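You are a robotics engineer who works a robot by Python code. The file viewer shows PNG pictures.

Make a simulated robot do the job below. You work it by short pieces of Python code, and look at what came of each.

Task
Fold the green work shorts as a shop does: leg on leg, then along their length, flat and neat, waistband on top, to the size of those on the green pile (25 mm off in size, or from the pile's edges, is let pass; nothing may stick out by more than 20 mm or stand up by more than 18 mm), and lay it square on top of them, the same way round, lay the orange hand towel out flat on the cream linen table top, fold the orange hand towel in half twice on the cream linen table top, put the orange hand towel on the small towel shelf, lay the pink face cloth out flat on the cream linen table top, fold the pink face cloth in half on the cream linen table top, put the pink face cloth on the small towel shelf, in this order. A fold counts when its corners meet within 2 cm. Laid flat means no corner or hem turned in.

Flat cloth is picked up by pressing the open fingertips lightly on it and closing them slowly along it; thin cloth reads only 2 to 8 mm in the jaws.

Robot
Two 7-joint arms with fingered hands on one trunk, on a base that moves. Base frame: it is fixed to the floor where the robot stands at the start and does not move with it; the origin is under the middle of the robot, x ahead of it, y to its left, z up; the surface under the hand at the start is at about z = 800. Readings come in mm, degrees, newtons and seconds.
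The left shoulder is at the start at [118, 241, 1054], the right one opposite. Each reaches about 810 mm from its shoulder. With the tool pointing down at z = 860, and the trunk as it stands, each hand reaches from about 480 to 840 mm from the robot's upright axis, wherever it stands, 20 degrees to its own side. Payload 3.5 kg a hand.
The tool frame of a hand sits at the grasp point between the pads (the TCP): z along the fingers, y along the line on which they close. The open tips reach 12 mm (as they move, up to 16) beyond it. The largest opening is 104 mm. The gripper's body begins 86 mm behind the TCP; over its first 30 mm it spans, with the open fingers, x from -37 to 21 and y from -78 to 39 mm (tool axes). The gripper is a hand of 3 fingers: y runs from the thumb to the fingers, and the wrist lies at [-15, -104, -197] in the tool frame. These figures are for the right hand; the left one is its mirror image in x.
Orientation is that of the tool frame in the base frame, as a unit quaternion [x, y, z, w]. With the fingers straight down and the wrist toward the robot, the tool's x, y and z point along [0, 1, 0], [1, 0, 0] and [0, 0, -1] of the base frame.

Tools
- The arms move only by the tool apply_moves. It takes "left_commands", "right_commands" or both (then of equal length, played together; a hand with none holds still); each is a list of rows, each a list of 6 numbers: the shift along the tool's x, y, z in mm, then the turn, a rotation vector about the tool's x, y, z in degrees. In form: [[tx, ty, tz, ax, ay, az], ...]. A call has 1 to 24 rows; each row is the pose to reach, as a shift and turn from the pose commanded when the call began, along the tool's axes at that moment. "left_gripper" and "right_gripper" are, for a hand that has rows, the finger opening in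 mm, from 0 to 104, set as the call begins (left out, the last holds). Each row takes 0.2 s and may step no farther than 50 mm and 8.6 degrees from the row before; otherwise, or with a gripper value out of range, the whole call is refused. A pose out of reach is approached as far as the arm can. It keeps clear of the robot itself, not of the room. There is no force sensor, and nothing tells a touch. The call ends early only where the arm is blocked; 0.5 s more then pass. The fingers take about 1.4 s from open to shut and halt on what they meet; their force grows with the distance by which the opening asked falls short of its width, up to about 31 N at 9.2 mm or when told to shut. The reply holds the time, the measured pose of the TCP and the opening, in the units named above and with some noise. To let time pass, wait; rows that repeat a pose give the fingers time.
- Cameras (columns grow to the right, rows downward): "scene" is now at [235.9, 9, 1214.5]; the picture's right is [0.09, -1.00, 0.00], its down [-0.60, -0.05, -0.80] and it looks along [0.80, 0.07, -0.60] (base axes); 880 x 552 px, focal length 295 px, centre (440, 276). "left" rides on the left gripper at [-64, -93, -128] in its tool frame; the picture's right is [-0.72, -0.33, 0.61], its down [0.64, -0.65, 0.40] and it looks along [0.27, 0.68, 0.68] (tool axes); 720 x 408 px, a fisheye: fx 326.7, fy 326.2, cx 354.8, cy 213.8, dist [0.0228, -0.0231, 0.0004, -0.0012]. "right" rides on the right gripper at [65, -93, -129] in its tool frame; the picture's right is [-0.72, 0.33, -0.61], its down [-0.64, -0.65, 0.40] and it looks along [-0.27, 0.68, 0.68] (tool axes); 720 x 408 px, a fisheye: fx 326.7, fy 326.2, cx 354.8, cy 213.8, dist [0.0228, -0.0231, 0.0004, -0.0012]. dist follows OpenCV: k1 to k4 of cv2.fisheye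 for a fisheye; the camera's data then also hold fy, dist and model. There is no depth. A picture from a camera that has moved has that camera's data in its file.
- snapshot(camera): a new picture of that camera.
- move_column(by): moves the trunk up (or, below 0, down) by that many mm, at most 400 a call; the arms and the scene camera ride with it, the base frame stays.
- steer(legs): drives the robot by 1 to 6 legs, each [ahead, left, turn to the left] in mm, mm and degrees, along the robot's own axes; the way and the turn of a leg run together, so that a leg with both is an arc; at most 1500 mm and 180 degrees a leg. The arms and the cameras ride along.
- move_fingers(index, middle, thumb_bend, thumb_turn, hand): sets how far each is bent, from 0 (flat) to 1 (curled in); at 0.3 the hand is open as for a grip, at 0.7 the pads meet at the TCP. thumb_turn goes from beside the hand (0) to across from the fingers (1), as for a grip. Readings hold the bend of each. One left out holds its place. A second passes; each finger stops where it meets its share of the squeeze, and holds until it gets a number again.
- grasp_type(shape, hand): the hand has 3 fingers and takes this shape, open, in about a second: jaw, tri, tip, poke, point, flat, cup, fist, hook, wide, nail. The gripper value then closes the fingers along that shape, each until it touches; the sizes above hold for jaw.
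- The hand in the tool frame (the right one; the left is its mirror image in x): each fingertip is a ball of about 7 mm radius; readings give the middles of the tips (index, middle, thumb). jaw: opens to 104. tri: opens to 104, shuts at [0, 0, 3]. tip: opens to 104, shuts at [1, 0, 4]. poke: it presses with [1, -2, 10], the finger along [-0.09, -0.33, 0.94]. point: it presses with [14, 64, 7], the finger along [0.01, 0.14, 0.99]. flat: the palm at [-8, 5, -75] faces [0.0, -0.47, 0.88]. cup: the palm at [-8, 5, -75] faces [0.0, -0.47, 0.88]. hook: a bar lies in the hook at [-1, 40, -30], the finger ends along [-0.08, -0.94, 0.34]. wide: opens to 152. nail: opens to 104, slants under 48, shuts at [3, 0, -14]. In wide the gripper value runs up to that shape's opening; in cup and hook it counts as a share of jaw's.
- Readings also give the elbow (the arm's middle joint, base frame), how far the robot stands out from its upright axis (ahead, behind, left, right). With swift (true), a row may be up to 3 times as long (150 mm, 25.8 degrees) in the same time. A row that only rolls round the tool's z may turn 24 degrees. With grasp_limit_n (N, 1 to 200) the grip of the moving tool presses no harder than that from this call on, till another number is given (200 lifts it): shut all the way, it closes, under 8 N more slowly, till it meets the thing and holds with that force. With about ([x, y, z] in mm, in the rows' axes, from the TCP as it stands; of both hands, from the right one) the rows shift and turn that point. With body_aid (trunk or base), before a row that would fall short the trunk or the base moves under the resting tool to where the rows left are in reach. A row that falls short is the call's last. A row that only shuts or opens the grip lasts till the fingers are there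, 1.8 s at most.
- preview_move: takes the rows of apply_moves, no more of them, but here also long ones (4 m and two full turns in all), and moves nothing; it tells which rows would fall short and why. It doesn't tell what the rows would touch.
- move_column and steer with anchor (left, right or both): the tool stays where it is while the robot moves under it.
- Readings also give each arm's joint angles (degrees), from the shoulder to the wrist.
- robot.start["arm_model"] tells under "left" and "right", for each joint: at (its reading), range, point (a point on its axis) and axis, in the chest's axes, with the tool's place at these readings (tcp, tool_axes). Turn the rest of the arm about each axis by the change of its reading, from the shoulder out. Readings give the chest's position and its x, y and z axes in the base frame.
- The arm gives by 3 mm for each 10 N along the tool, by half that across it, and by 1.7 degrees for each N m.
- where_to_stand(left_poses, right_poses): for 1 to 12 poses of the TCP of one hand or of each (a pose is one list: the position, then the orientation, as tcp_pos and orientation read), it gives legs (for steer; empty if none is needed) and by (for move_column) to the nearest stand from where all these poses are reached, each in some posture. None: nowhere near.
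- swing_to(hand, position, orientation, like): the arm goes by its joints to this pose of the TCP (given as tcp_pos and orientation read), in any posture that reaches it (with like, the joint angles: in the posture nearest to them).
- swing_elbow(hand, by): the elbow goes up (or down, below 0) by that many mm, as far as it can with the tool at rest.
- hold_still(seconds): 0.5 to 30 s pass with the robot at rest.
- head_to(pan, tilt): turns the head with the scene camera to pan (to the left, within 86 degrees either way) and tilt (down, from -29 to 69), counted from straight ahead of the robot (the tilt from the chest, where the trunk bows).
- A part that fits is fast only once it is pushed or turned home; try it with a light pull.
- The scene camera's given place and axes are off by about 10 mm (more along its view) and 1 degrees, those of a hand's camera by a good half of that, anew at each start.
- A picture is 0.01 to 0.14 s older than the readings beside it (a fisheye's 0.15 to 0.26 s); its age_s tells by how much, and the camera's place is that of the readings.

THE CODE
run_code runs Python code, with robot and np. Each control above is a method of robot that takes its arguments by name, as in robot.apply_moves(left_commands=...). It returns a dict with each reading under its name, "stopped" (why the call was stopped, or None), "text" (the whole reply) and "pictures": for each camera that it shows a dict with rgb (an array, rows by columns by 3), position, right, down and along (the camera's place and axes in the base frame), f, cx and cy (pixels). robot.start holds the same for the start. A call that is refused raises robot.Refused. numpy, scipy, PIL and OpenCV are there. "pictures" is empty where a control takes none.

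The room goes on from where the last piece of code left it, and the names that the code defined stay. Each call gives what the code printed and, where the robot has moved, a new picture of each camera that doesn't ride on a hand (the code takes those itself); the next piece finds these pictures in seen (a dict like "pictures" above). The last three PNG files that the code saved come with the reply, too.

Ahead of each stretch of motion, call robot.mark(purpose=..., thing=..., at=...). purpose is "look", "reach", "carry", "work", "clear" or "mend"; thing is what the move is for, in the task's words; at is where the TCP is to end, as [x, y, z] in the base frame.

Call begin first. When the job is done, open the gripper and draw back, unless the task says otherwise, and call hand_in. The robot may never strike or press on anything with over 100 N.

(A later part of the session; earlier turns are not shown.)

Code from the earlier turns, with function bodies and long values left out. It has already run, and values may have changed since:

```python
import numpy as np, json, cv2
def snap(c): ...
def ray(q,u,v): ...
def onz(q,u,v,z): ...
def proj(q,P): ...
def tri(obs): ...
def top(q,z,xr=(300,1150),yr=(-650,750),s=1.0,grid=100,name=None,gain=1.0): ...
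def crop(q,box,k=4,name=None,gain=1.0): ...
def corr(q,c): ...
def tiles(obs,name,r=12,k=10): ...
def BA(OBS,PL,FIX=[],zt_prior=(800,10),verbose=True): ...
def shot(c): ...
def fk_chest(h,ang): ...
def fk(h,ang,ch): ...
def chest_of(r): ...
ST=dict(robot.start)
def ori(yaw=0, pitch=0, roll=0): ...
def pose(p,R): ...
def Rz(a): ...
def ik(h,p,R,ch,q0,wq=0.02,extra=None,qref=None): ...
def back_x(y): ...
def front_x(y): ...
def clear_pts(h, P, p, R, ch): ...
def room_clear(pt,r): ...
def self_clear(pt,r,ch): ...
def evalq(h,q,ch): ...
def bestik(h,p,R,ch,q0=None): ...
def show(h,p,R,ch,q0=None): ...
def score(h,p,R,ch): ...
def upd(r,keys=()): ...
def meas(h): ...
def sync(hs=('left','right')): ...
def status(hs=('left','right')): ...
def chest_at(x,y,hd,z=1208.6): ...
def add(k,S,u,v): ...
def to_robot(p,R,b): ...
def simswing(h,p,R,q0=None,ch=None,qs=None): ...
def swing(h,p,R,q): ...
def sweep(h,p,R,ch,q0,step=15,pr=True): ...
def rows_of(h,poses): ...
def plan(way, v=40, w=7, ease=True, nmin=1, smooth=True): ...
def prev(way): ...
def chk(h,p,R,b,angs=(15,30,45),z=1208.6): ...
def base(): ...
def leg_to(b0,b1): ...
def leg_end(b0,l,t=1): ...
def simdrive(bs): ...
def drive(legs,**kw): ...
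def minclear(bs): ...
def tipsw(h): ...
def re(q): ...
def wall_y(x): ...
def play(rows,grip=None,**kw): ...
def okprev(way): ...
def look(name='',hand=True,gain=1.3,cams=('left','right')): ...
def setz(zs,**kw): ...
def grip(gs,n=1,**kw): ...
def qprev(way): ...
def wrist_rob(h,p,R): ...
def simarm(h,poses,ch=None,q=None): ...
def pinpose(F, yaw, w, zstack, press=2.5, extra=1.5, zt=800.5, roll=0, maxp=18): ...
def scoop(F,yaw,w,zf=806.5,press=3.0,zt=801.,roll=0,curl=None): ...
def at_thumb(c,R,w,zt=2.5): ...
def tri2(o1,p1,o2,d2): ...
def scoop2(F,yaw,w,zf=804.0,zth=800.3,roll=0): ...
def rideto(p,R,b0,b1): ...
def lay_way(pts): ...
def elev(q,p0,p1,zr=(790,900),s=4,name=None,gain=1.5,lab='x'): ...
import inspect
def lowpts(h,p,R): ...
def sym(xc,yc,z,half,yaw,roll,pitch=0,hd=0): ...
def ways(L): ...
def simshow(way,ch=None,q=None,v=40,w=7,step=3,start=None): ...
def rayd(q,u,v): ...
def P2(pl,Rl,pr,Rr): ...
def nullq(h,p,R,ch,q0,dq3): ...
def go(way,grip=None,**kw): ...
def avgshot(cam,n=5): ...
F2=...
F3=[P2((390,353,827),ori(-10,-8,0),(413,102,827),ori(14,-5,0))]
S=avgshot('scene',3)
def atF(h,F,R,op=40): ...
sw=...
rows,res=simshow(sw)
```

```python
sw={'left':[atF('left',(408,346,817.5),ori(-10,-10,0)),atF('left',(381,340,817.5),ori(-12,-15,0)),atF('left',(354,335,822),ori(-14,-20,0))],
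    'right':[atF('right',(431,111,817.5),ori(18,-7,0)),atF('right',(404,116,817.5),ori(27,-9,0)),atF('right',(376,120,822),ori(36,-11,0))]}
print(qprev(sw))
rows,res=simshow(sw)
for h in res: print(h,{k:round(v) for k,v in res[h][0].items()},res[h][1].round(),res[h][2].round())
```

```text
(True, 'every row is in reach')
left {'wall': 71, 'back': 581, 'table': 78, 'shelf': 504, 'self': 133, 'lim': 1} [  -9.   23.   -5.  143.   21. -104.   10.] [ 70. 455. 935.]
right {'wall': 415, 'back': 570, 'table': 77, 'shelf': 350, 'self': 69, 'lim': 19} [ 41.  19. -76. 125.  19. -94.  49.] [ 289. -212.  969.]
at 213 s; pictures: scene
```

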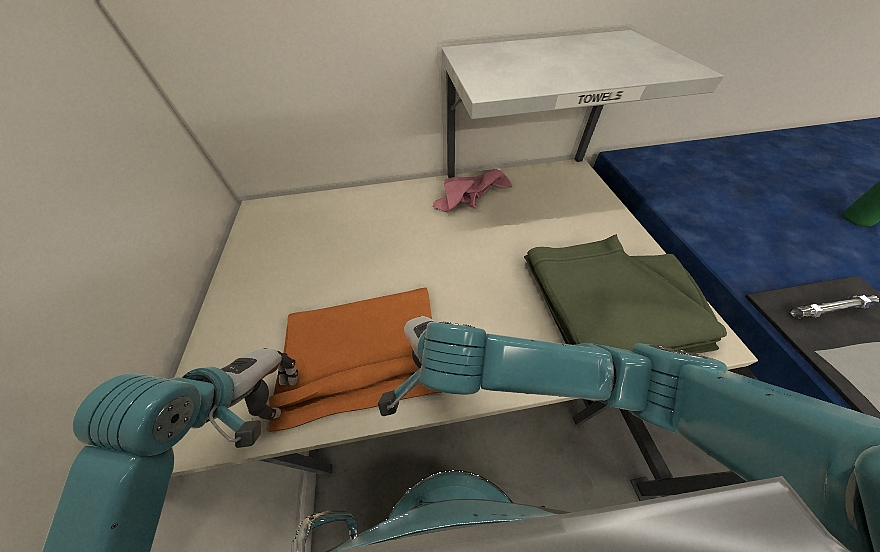

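```python
robot.mark(purpose='work',thing='orange hand towel: turn the hem out flat',at=list(sw['left'][-1][0]))
r=go(sw,v=12,w=4)
status()
V=look()
S=avgshot('scene',3)
top(S,808,xr=(280,700),yr=(0,470),s=2.4,grid=50,name='t.png',gain=1.2)
```

```text
l p [329.5 337.9 834.2] open 42.2 q [  -9   23   -5  143   21 -104   10] elb [69.0, 456.0, 935.0] dev [-0.3 -0.6 -0.7] 0.0deg
   tips [[-5.6, 26.7, 3.3], [11.0, 26.9, 3.9], [0.6, -28.1, 2.8]]
r p [353.5 106.9 830.7] open 40.2 q [ 41  19 -76 124  20 -94  49] elb [290.0, -212.0, 970.0] dev [ 0.1  0.2 -0.2] 0.2deg
   tips [[6.4, 26.8, 3.8], [-10.8, 27.0, 3.6], [0.1, -27.6, 2.9]]
t 214.7 base [53.3, 97.4, 0.2] chest [99.8, 98.8, 1212.8] head [-7.9, 52.1]
at 215 s; pictures: scene, hands.png, t.png
```

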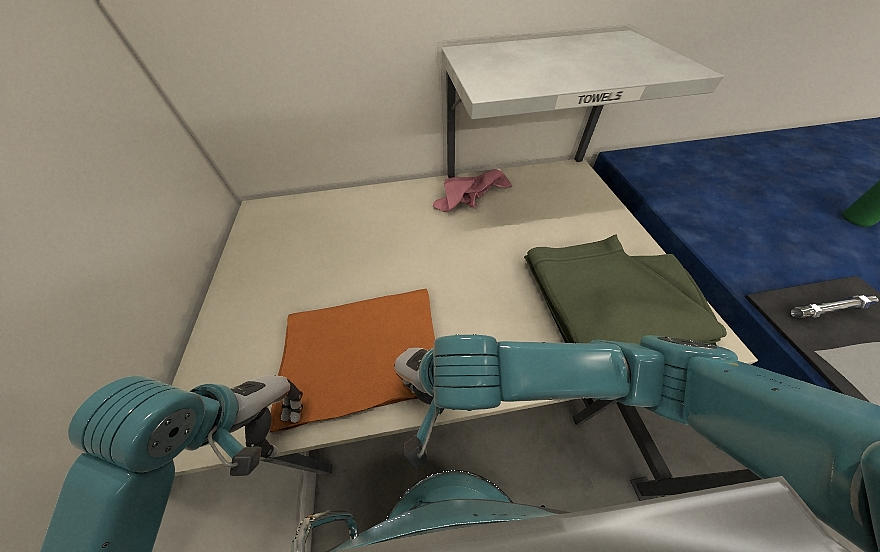

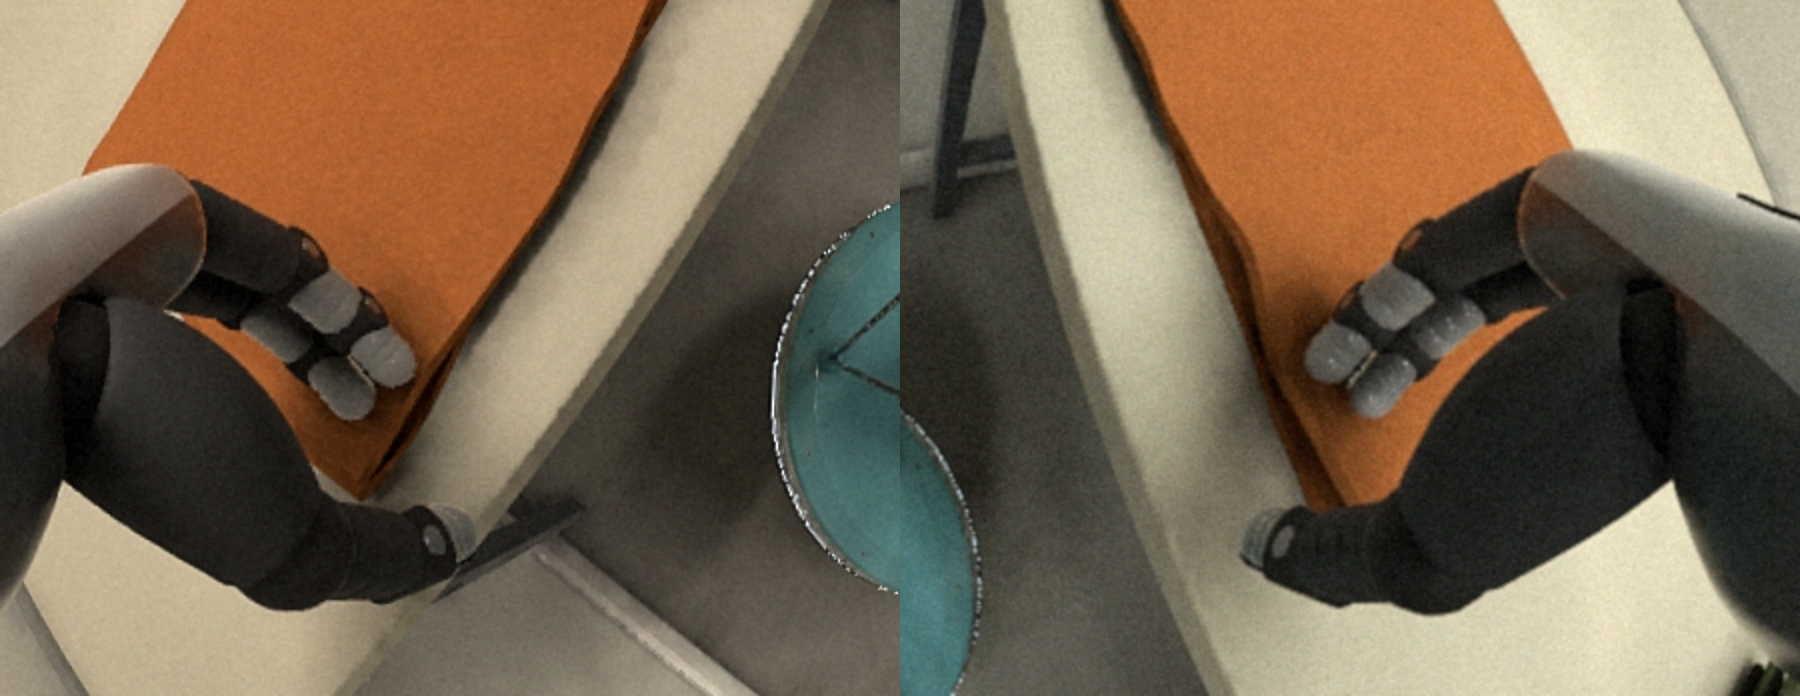

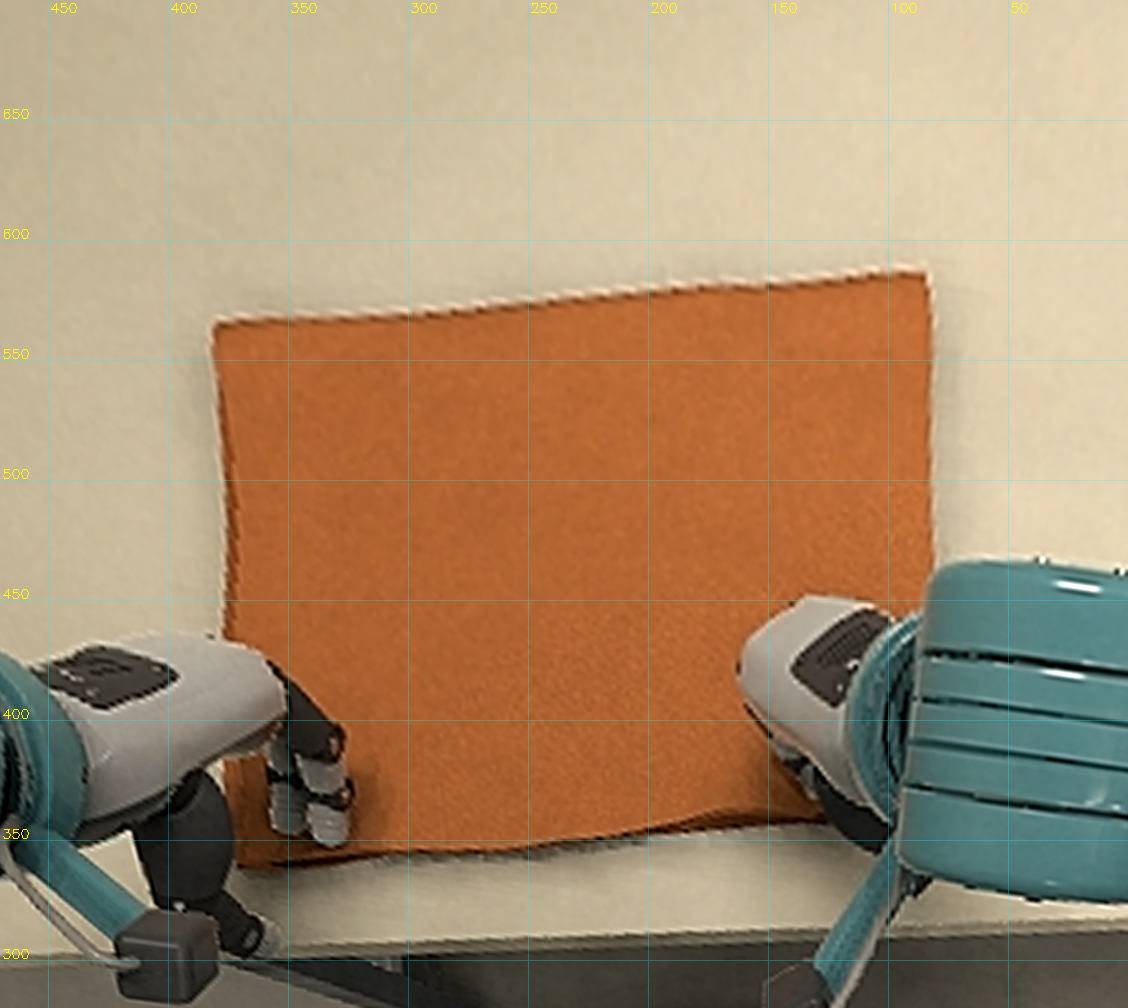

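```python
import time, itertools
ch0=chest_at(*base(),z=1212)
o=bestik('left',np.array([362,336,818.]),ori(-86,0,0),chest_at(40,30,30,z=1212))
print(type(o), o if not isinstance(o,(list,tuple)) else [type(x) for x in o])
t=time.time()
print(evalq('left',np.array(ST['left_joint angles']),ch0), time.time()-t)
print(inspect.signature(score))
print(o)
```

```text
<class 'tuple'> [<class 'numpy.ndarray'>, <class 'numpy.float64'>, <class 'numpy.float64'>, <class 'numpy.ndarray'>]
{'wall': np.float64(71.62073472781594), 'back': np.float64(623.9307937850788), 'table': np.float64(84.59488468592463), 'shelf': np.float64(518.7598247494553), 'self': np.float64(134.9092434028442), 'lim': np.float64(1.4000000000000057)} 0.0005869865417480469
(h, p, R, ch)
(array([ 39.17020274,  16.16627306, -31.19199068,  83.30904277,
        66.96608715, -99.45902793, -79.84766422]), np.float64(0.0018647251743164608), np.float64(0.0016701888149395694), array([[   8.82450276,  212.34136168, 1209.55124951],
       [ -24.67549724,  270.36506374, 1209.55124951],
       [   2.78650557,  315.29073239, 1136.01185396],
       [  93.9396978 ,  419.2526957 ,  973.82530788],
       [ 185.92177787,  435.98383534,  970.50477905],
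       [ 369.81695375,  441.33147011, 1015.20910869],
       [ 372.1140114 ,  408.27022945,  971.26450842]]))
at 215 s; pictures: none, as the robot has not moved
```

```python
from scipy.spatial.transform import Rotation as Rot, Slerp
def dense(poses,step=30,ang=8):
    out=[poses[0]]
    for (p0,R0),(p1,R1) in zip(poses[:-1],poses[1:]):
        p0=np.array(p0,float);p1=np.array(p1,float)
        a=np.degrees(Rot.from_matrix(R0.T@R1).magnitude())
        n=max(1,int(np.ceil(max(np.linalg.norm(p1-p0)/step,a/ang))))
        sl=Slerp([0,1],Rot.from_matrix([R0,R1]))
        for i in range(1,n+1): out.append((p0+(p1-p0)*i/n,sl(i/n).as_matrix()))
    return out
SEEDS=[np.array(s,float) for s in ([30,5,-5,100,10,-80,0],[35,20,-25,100,40,-80,-20],[45,35,-45,100,60,-75,-20],[40,10,-60,100,20,-80,40],[20,15,-20,110,70,-90,-70])]
def trace(h,poses,ch,q):
    worst={}; qs=[]
    for p,R in poses:
        q,e1,e2,_=ik(h,np.array(p,float),R,ch,q)
        ev=evalq(h,q,ch); ev['err']=-(e1+e2*5); ev['j4']=q[3]
        for k,v in ev.items(): worst[k]=min(worst.get(k,1e9),v)
        qs.append(q)
    return worst,qs
def merit(w): return min((w['wall']-20)/3,(w['self']-60)/2,w['lim'],(w['j4']-20)/1.5,(w['shelf']-10)/2,(w['table']-10), 40+w['err']*20)
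def bestpath(h,poses,b,z=1212):
    ch=chest_at(*b,z=z); D=dense(poses,45,12); best=None
    for s in SEEDS:
        w,qs=trace(h,D,ch,s)
        m=merit(w)
        if best is None or m>best[0]: best=(m,w,qs)
    return best
def foldpath(x0,y0,x1,y1,yaw):
    R=ori(yaw,0,0); s=np.sign(y1-y0)
    return [((x0,y0-s*18,816),R),((x0,y0,818),R),(((x0+x1)/2,(y0+y1)/2,900),R),((x1,y1,840),R),((x1+4,y1+s*70,840),R)]
t=time.time()
res=[]
for arr,(hn,yn,hf,yf) in {'I':('left',-86,'right',94),'II':('right',94,'left',-86),'III':('left',94,'right',94)}.items():
    for b in [(53,97,0),(20,97,0),(20,40,15),(40,60,25),(20,0,30),(40,-40,45),(50,-100,55),(0,100,20),(20,140,-15)]:
        a=bestpath(hn,foldpath(362,336,385,130,yn),b); c=bestpath(hf,foldpath(538,341,560,134,yf),b)
        print(arr,b,round(a[0]),round(c[0]),{k:round(v) for k,v in a[1].items() if k in('wall','self','lim','j4','err')},{k:round(v) for k,v in c[1].items() if k in('wall','self','lim','j4','err')})
print(time.time()-t)
```

```text
I (53, 97, 0) 3 -1411 {'wall': 57, 'self': 76, 'lim': 3, 'err': 0, 'j4': 112} {'wall': 245, 'self': 52, 'lim': 0, 'err': -73, 'j4': 27}
I (20, 97, 0) 4 -1941 {'wall': 60, 'self': 78, 'lim': 4, 'err': 0, 'j4': 106} {'wall': 253, 'self': 53, 'lim': 0, 'err': -99, 'j4': 18}
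I (20, 40, 15) 13 -2047 {'wall': 63, 'self': 93, 'lim': 13, 'err': 0, 'j4': 95} {'wall': 238, 'self': 53, 'lim': 0, 'err': -104, 'j4': 2}
I (40, 60, 25) 6 14 {'wall': 39, 'self': 81, 'lim': 17, 'err': 0, 'j4': 88} {'wall': 215, 'self': 92, 'lim': 16, 'err': 0, 'j4': 41}
I (20, 0, 30) 15 -3133 {'wall': 84, 'self': 90, 'lim': 19, 'err': 0, 'j4': 70} {'wall': 223, 'self': 77, 'lim': 0, 'err': -159, 'j4': 2}
I (40, -40, 45) 1 18 {'wall': 84, 'self': 63, 'lim': 7, 'err': 0, 'j4': 35} {'wall': 215, 'self': 123, 'lim': 30, 'err': 0, 'j4': 47}
I (50, -100, 55) -1221 17 {'wall': 115, 'self': 56, 'lim': 3, 'err': -63, 'j4': 11} {'wall': 215, 'self': 134, 'lim': 33, 'err': 0, 'j4': 46}
I (0, 100, 20) 2 -21 {'wall': 39, 'self': 63, 'lim': 9, 'err': 0, 'j4': 78} {'wall': 216, 'self': 76, 'lim': 6, 'err': -3, 'j4': 12}
I (20, 140, -15) 4 -3152 {'wall': 39, 'self': 80, 'lim': 4, 'err': 0, 'j4': 115} {'wall': 277, 'self': 51, 'lim': 0, 'err': -160, 'j4': 11}
II (53, 97, 0) -6 12 {'wall': 214, 'self': 49, 'lim': 3, 'err': 0, 'j4': 67} {'wall': 57, 'self': 99, 'lim': 17, 'err': 0, 'j4': 67}
II (20, 97, 0) -7 17 {'wall': 214, 'self': 45, 'lim': 1, 'err': 0, 'j4': 59} {'wall': 70, 'self': 97, 'lim': 18, 'err': 0, 'j4': 54}
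II (20, 40, 15) 2 -148 {'wall': 214, 'self': 64, 'lim': 8, 'err': 0, 'j4': 62} {'wall': 87, 'self': 60, 'lim': 1, 'err': -9, 'j4': 11}
II (40, 60, 25) 11 -915 {'wall': 214, 'self': 95, 'lim': 11, 'err': 0, 'j4': 85} {'wall': 92, 'self': 53, 'lim': 0, 'err': -48, 'j4': 11}
II (20, 0, 30) 16 -1825 {'wall': 214, 'self': 94, 'lim': 16, 'err': 0, 'j4': 71} {'wall': 114, 'self': 53, 'lim': 0, 'err': -93, 'j4': 11}
II (40, -40, 45) 6 -3250 {'wall': 214, 'self': 111, 'lim': 6, 'err': 0, 'j4': 81} {'wall': 144, 'self': 53, 'lim': 0, 'err': -165, 'j4': 11}
II (50, -100, 55) 5 -4684 {'wall': 214, 'self': 118, 'lim': 5, 'err': 0, 'j4': 77} {'wall': 185, 'self': 53, 'lim': 0, 'err': -236, 'j4': 11}
II (0, 100, 20) 20 -1572 {'wall': 214, 'self': 102, 'lim': 20, 'err': 0, 'j4': 83} {'wall': 92, 'self': 53, 'lim': 0, 'err': -81, 'j4': 11}
II (20, 140, -15) -553 8 {'wall': 229, 'self': 47, 'lim': 0, 'err': -30, 'j4': 60} {'wall': 71, 'self': 103, 'lim': 8, 'err': 0, 'j4': 74}
III (53, 97, 0) 0 -1411 {'wall': 27, 'self': 69, 'lim': 0, 'err': 0, 'j4': 75} {'wall': 245, 'self': 52, 'lim': 0, 'err': -73, 'j4': 27}
III (20, 97, 0) -289 -1941 {'wall': 58, 'self': 65, 'lim': 0, 'err': -16, 'j4': 71} {'wall': 253, 'self': 53, 'lim': 0, 'err': -99, 'j4': 18}
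III (20, 40, 15) -1105 -2047 {'wall': 139, 'self': 54, 'lim': 0, 'err': -57, 'j4': 78} {'wall': 238, 'self': 53, 'lim': 0, 'err': -104, 'j4': 2}
III (40, 60, 25) -2504 14 {'wall': 215, 'self': -7, 'lim': 0, 'err': -127, 'j4': 83} {'wall': 215, 'self': 92, 'lim': 16, 'err': 0, 'j4': 41}
III (20, 0, 30) -1957 -3133 {'wall': 215, 'self': 20, 'lim': 0, 'err': -100, 'j4': 77} {'wall': 223, 'self': 77, 'lim': 0, 'err': -159, 'j4': 2}
III (40, -40, 45) -1483 18 {'wall': 215, 'self': 28, 'lim': 0, 'err': -76, 'j4': 75} {'wall': 215, 'self': 123, 'lim': 30, 'err': 0, 'j4': 47}
III (50, -100, 55) -1329 17 {'wall': 215, 'self': 40, 'lim': 0, 'err': -68, 'j4': 61} {'wall': 215, 'self': 134, 'lim': 33, 'err': 0, 'j4': 46}
III (0, 100, 20) -2100 -21 {'wall': 175, 'self': 11, 'lim': 0, 'err': -107, 'j4': 67} {'wall': 216, 'self': 76, 'lim': 6, 'err': -3, 'j4': 12}
III (20, 140, -15) -1 -3152 {'wall': 18, 'self': 94, 'lim': 0, 'err': 0, 'j4': 75} {'wall': 277, 'self': 51, 'lim': 0, 'err': -160, 'j4': 11}
66.86212086677551
at 215 s; pictures: none, as the robot has not moved
```

```python
SEEDS_ALL=SEEDS
def ev2(arr,b):
    hn,yn,hf,yf={'I':('left',-86,'right',94),'II':('right',88,'left',-84)}[arr]
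    a=bestpath(hn,foldpath(362,336,385,130,yn),b); c=bestpath(hf,foldpath(538,341,560,134,yf),b)
    print(arr,b,round(a[0]),round(c[0]),{k:round(v) for k,v in a[1].items() if k in('wall','self','lim','j4','err')},{k:round(v) for k,v in c[1].items() if k in('wall','self','lim','j4','err')},a[2][0].round(),c[2][0].round())
for b in [(40,30,30),(50,30,28),(40,20,33),(55,40,25)]: ev2('I',b)
for b in [(20,100,8),(10,90,8),(30,100,10),(40,100,10)]: ev2('II',b)
```

```text
I (40, 30, 30) 13 13 {'wall': 61, 'self': 87, 'lim': 18, 'err': 0, 'j4': 81} {'wall': 215, 'self': 98, 'lim': 18, 'err': 0, 'j4': 40} [ 48.  26. -47.  81.  81. -88. -79.] [ 61.  -5. -43.  40.  54. -57. -41.]
I (50, 30, 28) 12 12 {'wall': 68, 'self': 85, 'lim': 18, 'err': 0, 'j4': 86} {'wall': 215, 'self': 91, 'lim': 15, 'err': 0, 'j4': 39} [ 41.  26. -38.  86.  77. -93. -78.] [ 61.  -8. -44.  39.  54. -57. -41.]
I (40, 20, 33) 11 16 {'wall': 78, 'self': 82, 'lim': 16, 'err': 0, 'j4': 75} {'wall': 215, 'self': 105, 'lim': 21, 'err': 0, 'j4': 44} [ 50.  22. -48.  75.  80. -90. -83.] [ 60.  -2. -44.  44.  54. -57. -37.]
I (55, 40, 25) 10 11 {'wall': 50, 'self': 90, 'lim': 19, 'err': 0, 'j4': 92} {'wall': 215, 'self': 84, 'lim': 12, 'err': 0, 'j4': 37} [ 37.  31. -37.  92.  78. -91. -75.] [ 61. -11. -44.  37.  53. -57. -42.]
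II (20, 100, 8) 7 7 {'wall': 215, 'self': 75, 'lim': 13, 'err': 0, 'j4': 74} {'wall': 56, 'self': 76, 'lim': 8, 'err': 0, 'j4': 31} [ 48. -10. -70.  74.  42. -62. -10.] [ 56.  22. -39.  54.  78. -82. -80.]
II (10, 90, 8) 5 2 {'wall': 215, 'self': 69, 'lim': 10, 'err': 0, 'j4': 69} {'wall': 73, 'self': 72, 'lim': 6, 'err': 0, 'j4': 22} [ 49. -13. -68.  69.  42. -61. -13.] [ 58.  21. -38.  48.  78. -83. -84.]
II (30, 100, 10) 10 6 {'wall': 215, 'self': 80, 'lim': 15, 'err': 0, 'j4': 79} {'wall': 55, 'self': 72, 'lim': 7, 'err': 0, 'j4': 32} [ 48.  -8. -71.  79.  40. -62.  -6.] [ 56.  21. -40.  55.  78. -82. -80.]
II (40, 100, 10) 10 9 {'wall': 215, 'self': 80, 'lim': 16, 'err': 0, 'j4': 80} {'wall': 47, 'self': 78, 'lim': 10, 'err': 0, 'j4': 40} [ 48.  -7. -72.  80.  39. -62.  -4.] [ 54.  23. -40.  60.  79. -82. -78.]
at 215 s; pictures: none, as the robot has not moved
```

```python
def pre_drive(p,R,b_to,b_from=None):
    """pose to take now so that it is (p,R) after the base has gone from b_from to b_to"""
    b_from=base() if b_from is None else b_from
    def Z(a):
        a=np.radians(a); return np.array([[np.cos(a),-np.sin(a),0],[np.sin(a),np.cos(a),0],[0,0,1]])
    M=Z(b_from[2]-b_to[2])
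    return (M@(np.array(p,float)-[b_to[0],b_to[1],0])+[b_from[0],b_from[1],0], M@R)
b3=np.array([45,95,10.])
RN=ori(90,0,0); RF=ori(-84,0,0)
preL=(np.array([540,360,885.]),RF); preR=(np.array([364,350,880.]),RN)
way={'left':[((400,335,868),ori(-30,-12,0)),((520,300,890),ori(-68,-3,0)),pre_drive(*preL,b3)],
     'right':[((385,125,862),ori(44,-7,0)),((410,210,882),ori(64,-2,0)),pre_drive(*preR,b3)]}
print(qprev(way))
rows,res=simshow(way)
ch3=chest_at(*b3,z=1212)
for h in res:
    print(h,{k:round(v) for k,v in res[h][0].items()},res[h][1].round(),res[h][2].round())
    pth=[preL]+foldpath(538,341,560,134,-84) if h=='left' else [preR]+foldpath(362,336,385,130,90)
    w,qs=trace(h,dense(pth),ch3,res[h][1])
    print('   fold',{k:round(v) for k,v in w.items()},qs[0].round(),qs[-1].round())
```

```text
(True, 'every row is in reach')
left {'wall': 53, 'back': 349, 'table': 93, 'shelf': 328, 'self': 137, 'lim': 2} [ 51.  19. -22.  71.  67. -98. -72.] [ 340.  428. 1022.]
   fold {'wall': 66, 'back': 395, 'table': 66, 'shelf': 207, 'self': 73, 'lim': 7, 'err': 0, 'j4': 45} [ 52.  19. -22.  70.  67. -98. -72.] [ 57. -16. -37.  45.  50. -74. -61.]
right {'wall': 276, 'back': 552, 'table': 89, 'shelf': 308, 'self': 72, 'lim': 17} [ 59.  -6. -76.  88.  47. -66.   4.] [ 357.  -83. 1032.]
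   fold {'wall': 215, 'back': 566, 'table': 66, 'shelf': 280, 'self': 85, 'lim': 16, 'err': 0, 'j4': 79} [ 59.  -6. -76.  87.  48. -66.   4.] [ 48.  50. -71. 125.  61. -54. -13.]
at 215 s; pictures: scene
```

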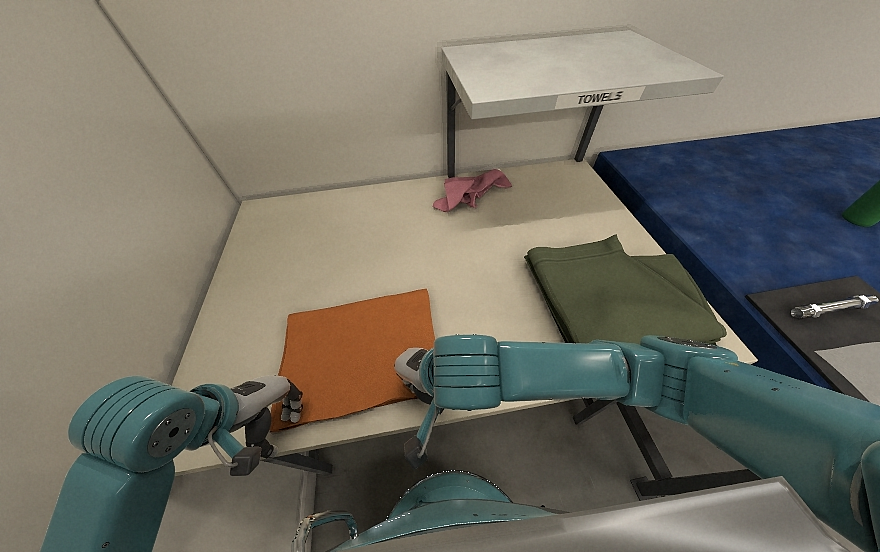

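```python
robot.mark(purpose='reach',thing='orange hand towel: left corners for the second fold',at=[540,360,885])
r=go(way,grip={'left':46,'right':46},v=36,w=8)
Smid=avgshot('scene',3); Vmid=look()
legs=simdrive([b3])
r=drive(legs)
status()
V=look()
top(V['left'],806,xr=(480,620),yr=(290,430),s=6,grid=20,name='tl.png',gain=1.3)
top(V['right'],806,xr=(300,440),yr=(290,430),s=6,grid=20,name='tr.png',gain=1.3)
```

```text
[[-8. -2. 10.]] {'lwall': 66, 'ltable': 134, 'rtable': 130}
l p [540.1 361.7 884.2] open 46.5 q [ 51  19 -21  71  66 -99 -72] elb [271.0, 468.0, 1020.0] dev [0. 0. 0.] 0.0deg
   tips [[-6.2, 30.2, 3.0], [11.2, 29.8, 4.3], [0.1, -31.2, 1.9]]
r p [364.2 351.2 879.8] open 45.2 q [ 63  -5 -80  88  51 -63   7] elb [389.0, -32.0, 1046.0] dev [0. 0. 0.] 0.0deg
   tips [[6.1, 30.1, 3.8], [-11.4, 30.1, 3.4], [-0.3, -31.1, 2.9]]
t 218.8 base [47.1, 100.9, 10.1] chest [92.0, 104.6, 1211.8] head [-7.9, 52.1]
at 219 s; pictures: scene, hands.png, tl.png, tr.png
```

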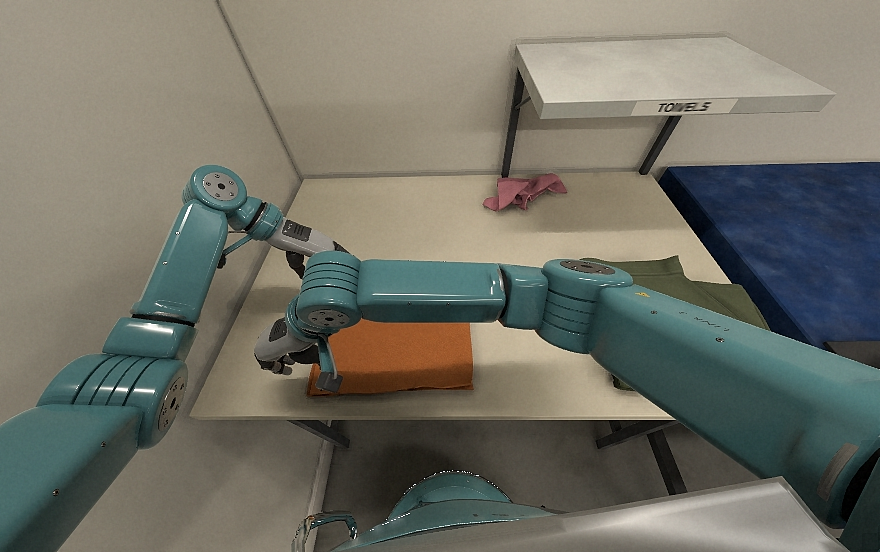

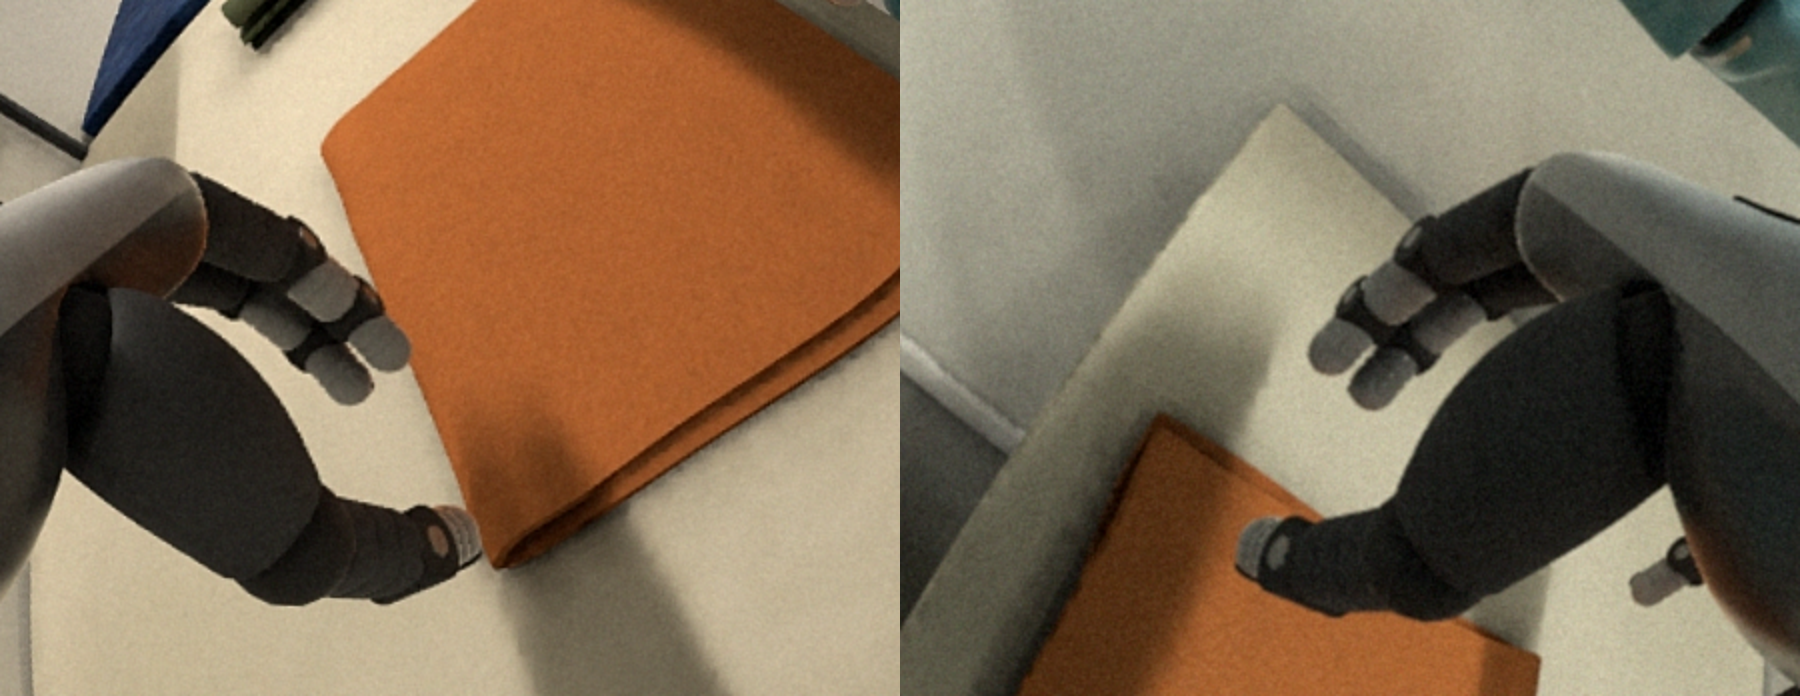

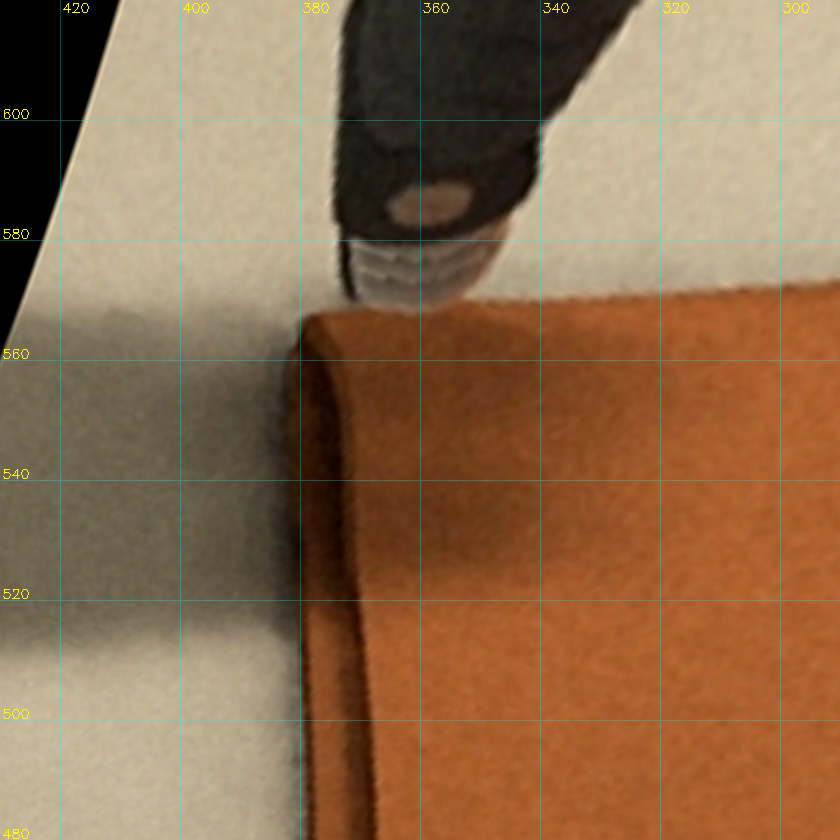

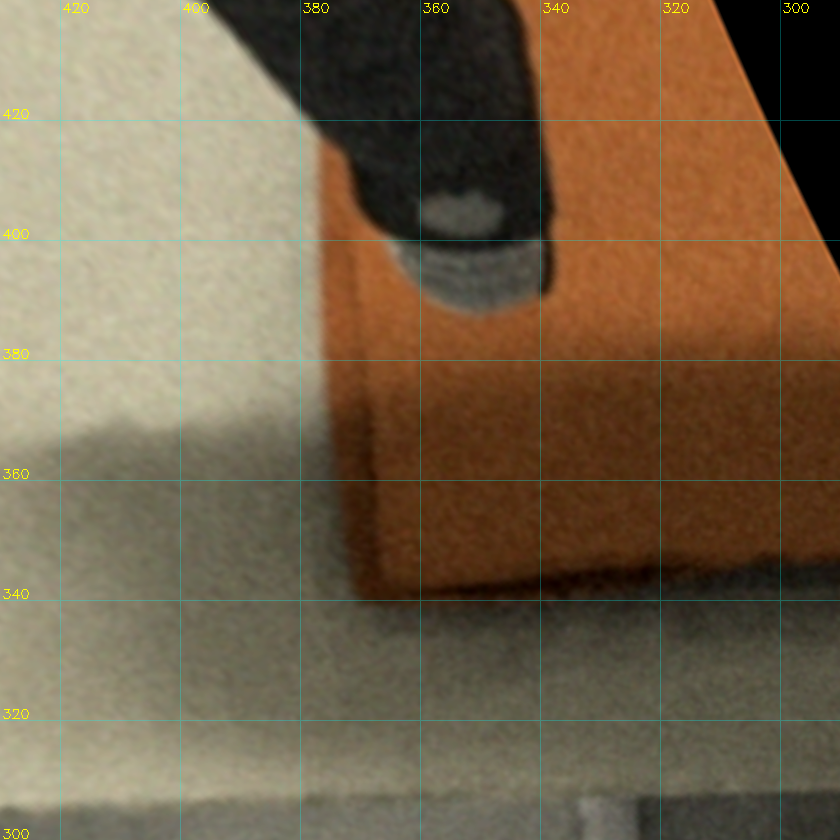

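```python
def pinpush(h,pin,yaw,w,inner,z_in,z_out,roll=0):
    """TCP pose with the inner tip's centre at (pin, z_in) and the outer tip's centre at height z_out"""
    T=np.array([0,-(w/2+7.5),2.7]); F=np.array([2.5 if h=='left' else -2.5,w/2+7.0,3.9])
    want=(z_in-z_out)*(1 if inner=='fingers' else -1)
    from scipy.optimize import brentq
    f=lambda p:(ori(yaw,p,roll)@(F-T))[2]-want
    p=brentq(f,-60,60)
    R=ori(yaw,p,roll)
    t=F if inner=='fingers' else T
    return (np.array([pin[0],pin[1],z_in])-R@t,R)
pinL=(541,329.5); pinR=(363,323)
PL=lambda w:pinpush('left',pinL,-86,w,'fingers',813.5,808.3)
PR=lambda w:pinpush('right',pinR,91,w,'thumb',813.2,808.5)
up=lambda P,dz,dx=(0,0):(P[0]+[dx[0],dx[1],dz],P[1])
way={'left':[up(PL(46),22),PL(46)],'right':[up(PR(46),22),PR(46)]}
r=go(way,v=20,w=6)
status(); print(tipsw('left').round(1),tipsw('right').round(1))
V=look()
top(V['scene'],806,xr=(280,700),yr=(0,470),s=2.4,grid=50,name='t.png',gain=1.3)
top(Smid,806,xr=(280,700),yr=(0,470),s=2.4,grid=50,name='t2.png',gain=1.3)
```

```text
l p [535.9 359.5 815. ] open 46.5 q [ 48  17 -20  57  69 -92 -87] elb [265.0, 458.0, 1008.0] dev [-0.5  0.   0.8] 0.3deg
   tips [[-6.2, 30.2, 3.0], [11.2, 29.8, 4.3], [0.1, -31.2, 1.9]]
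r p [361.8 353.9 815.4] open 45.5 q [ 63  -8 -89  77  52 -54   5] elb [381.0, -17.0, 1044.0] dev [-0.7  0.3  1.3] 0.0deg
   tips [[6.1, 30.1, 3.8], [-11.4, 30.1, 3.4], [-1.5, -31.2, 3.1]]
t 220.4 base [47.0, 100.9, 10.1] chest [91.2, 104.4, 1212.4] head [-7.9, 52.1]
[[531.7 328.8 815.2]
 [549.1 330.2 813.8]
 [534.  390.3 809.8]] [[355.2 383.6 809.9]
 [372.7 384.  810.3]
 [363.9 322.6 814.1]]
at 220 s; pictures: scene, hands.png, t.png, t2.png
```

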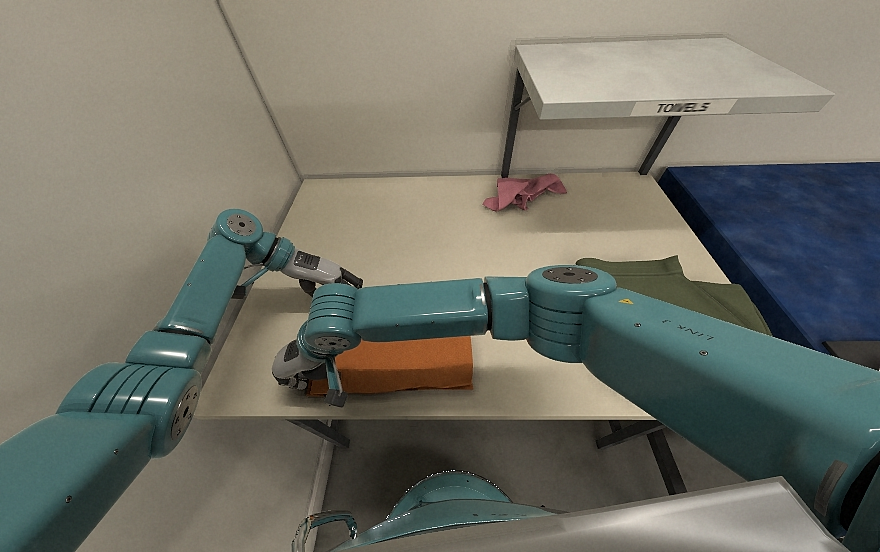

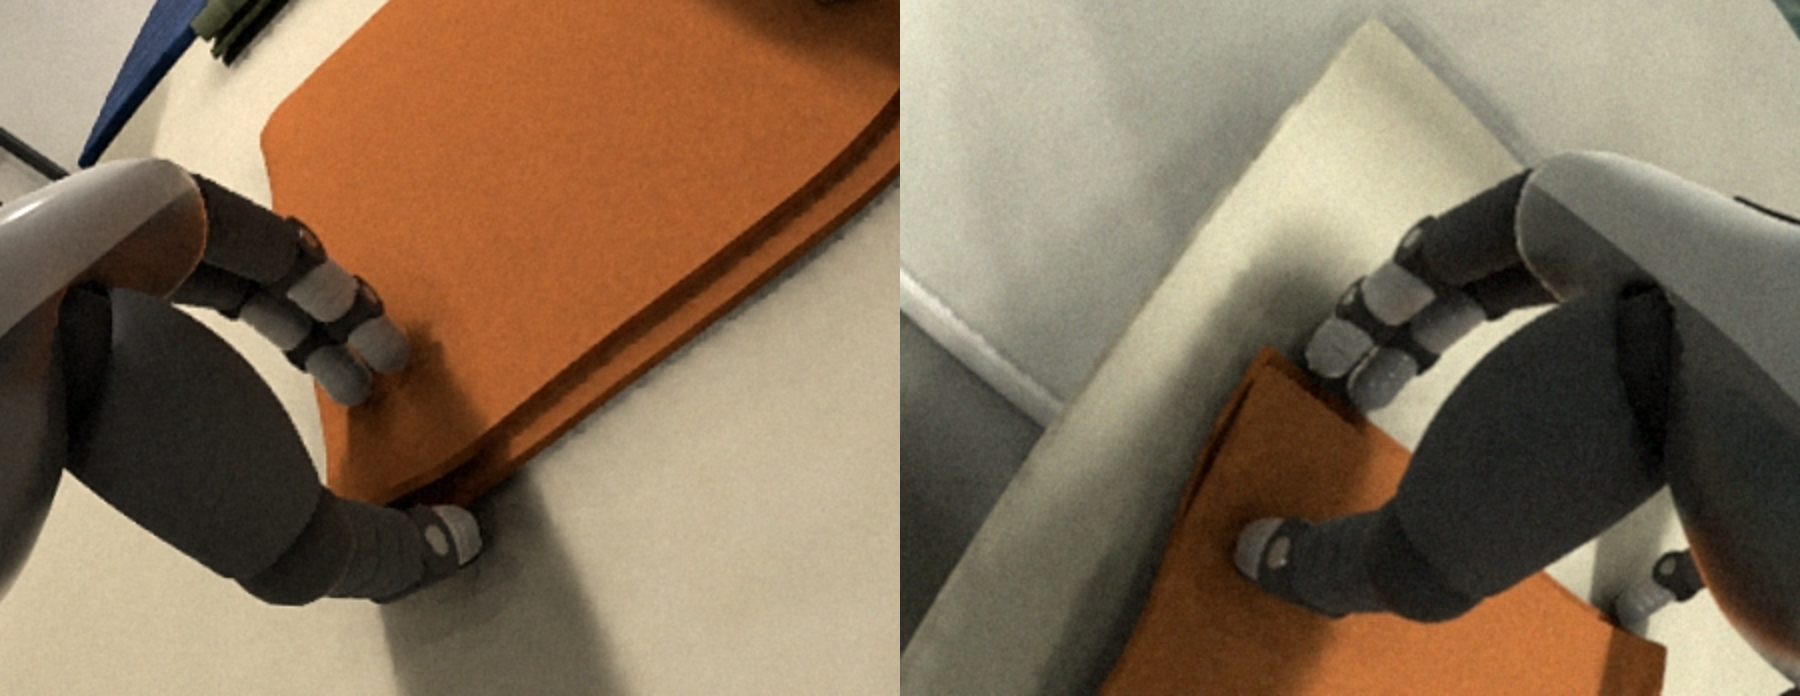

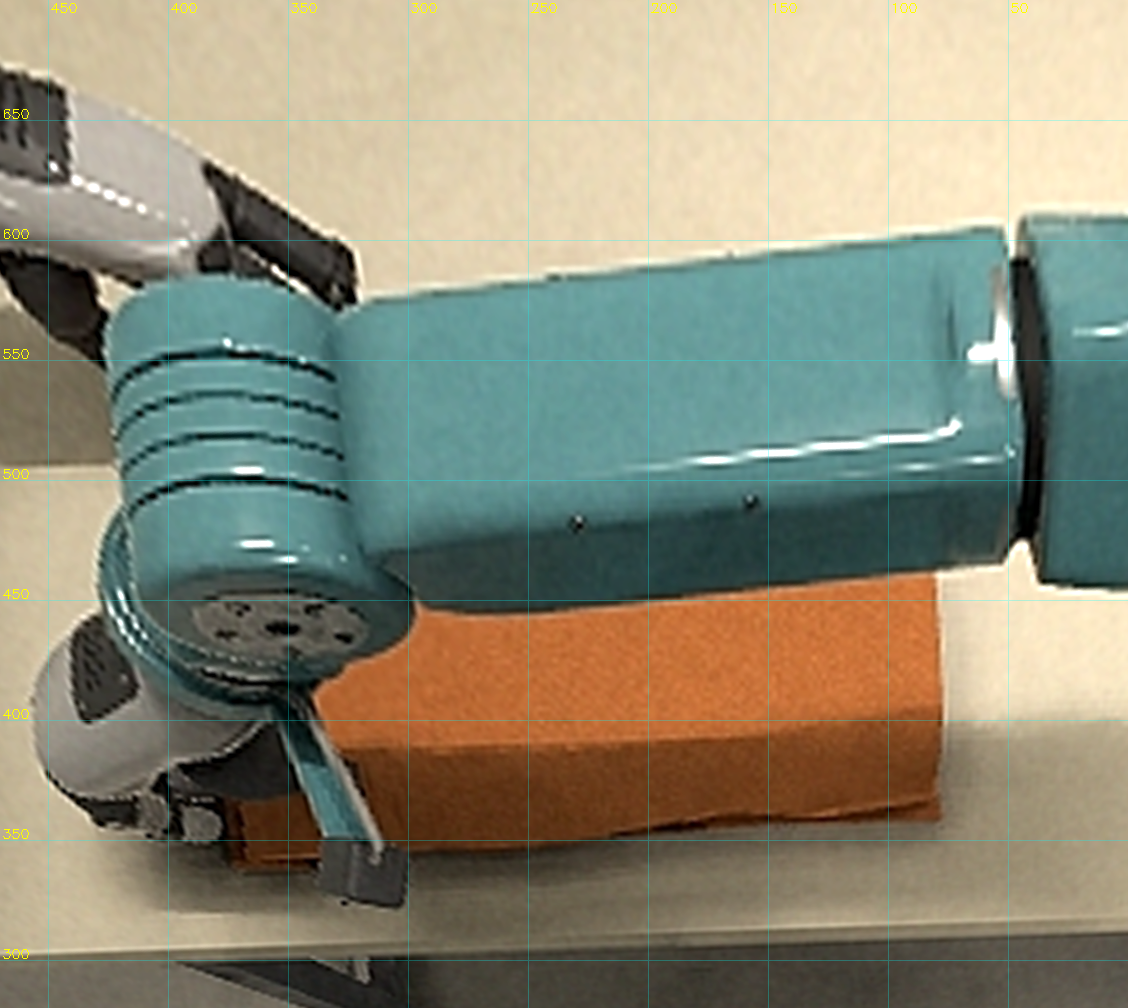

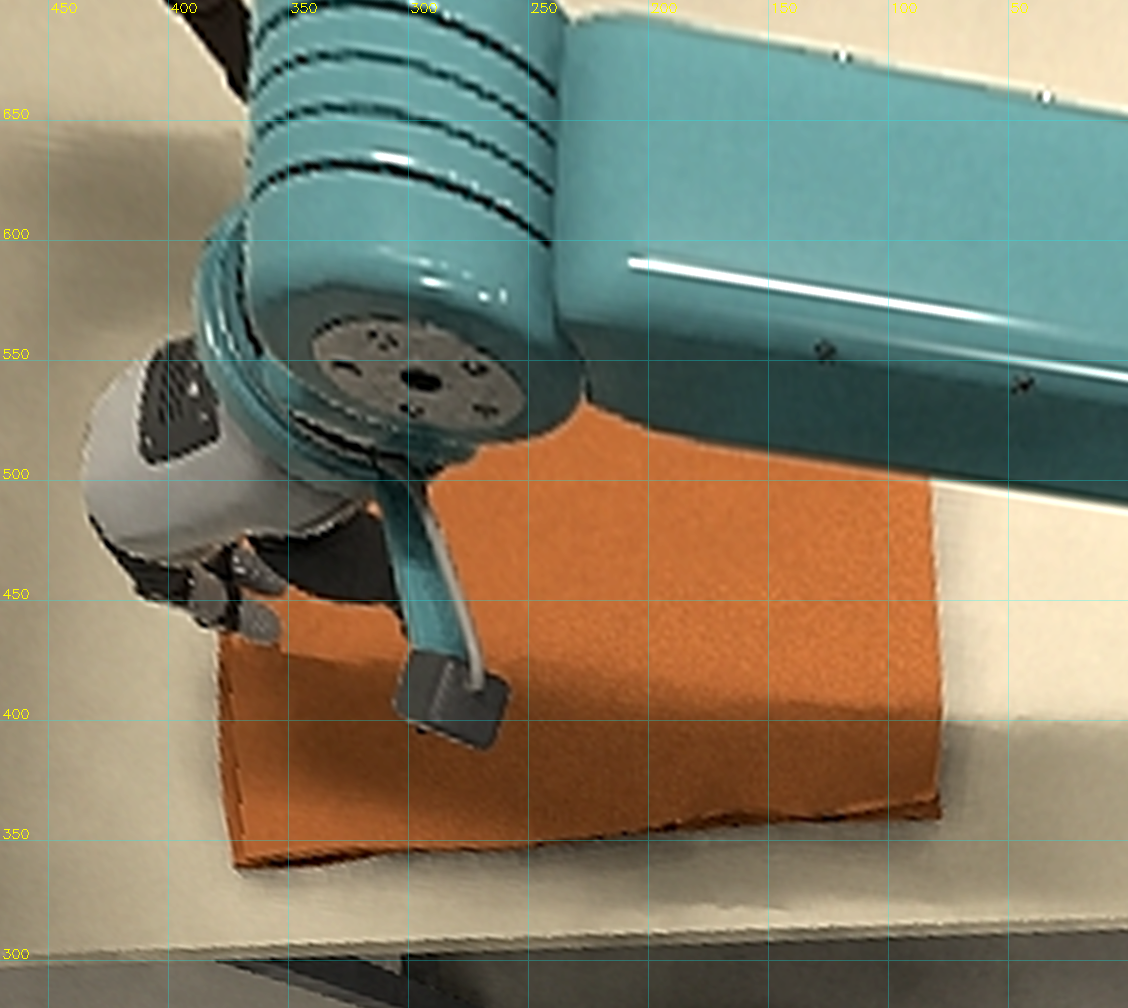

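```python
PL=lambda w:pinpush('left',pinL,-86,w,'fingers',813.3,806.9)
PR=lambda w:pinpush('right',pinR,91,w,'thumb',813.0,807.0)
robot.mark(purpose='reach',thing='orange hand towel: pinch both layers at the left edge',at=list(PL(12)[0]))
def step(poses,gs,**kw):
    return play({h:[poses[h]] for h in poses},gs,**kw)
for w in (40,34,28):
    r=step({'left':PL(w),'right':PR(w)},{'left':w,'right':w})
    print(w,ST['left_opening'],ST['right_opening'],tipsw('left').round(1).tolist(),tipsw('right').round(1).tolist())
V=look()
```

```text
40 34.5 34.5 [[530.6, 335.5, 814.3], [548.6, 331.8, 814.1], [533.2, 370.4, 812.0]] [[357.4, 368.5, 810.5], [373.1, 373.5, 809.3], [361.8, 334.1, 814.9]]
34 32.2 31.8 [[531.0, 330.7, 814.8], [547.8, 330.9, 814.8], [534.0, 375.2, 809.6]] [[355.4, 370.1, 808.4], [372.5, 372.0, 809.0], [361.8, 327.2, 815.3]]
28 25.8 26.2 [[531.8, 336.0, 815.6], [548.3, 332.7, 815.0], [535.2, 360.7, 812.3]] [[356.1, 355.7, 810.6], [374.3, 361.3, 809.4], [361.8, 332.7, 815.2]]
at 223 s; pictures: scene, hands.png
```

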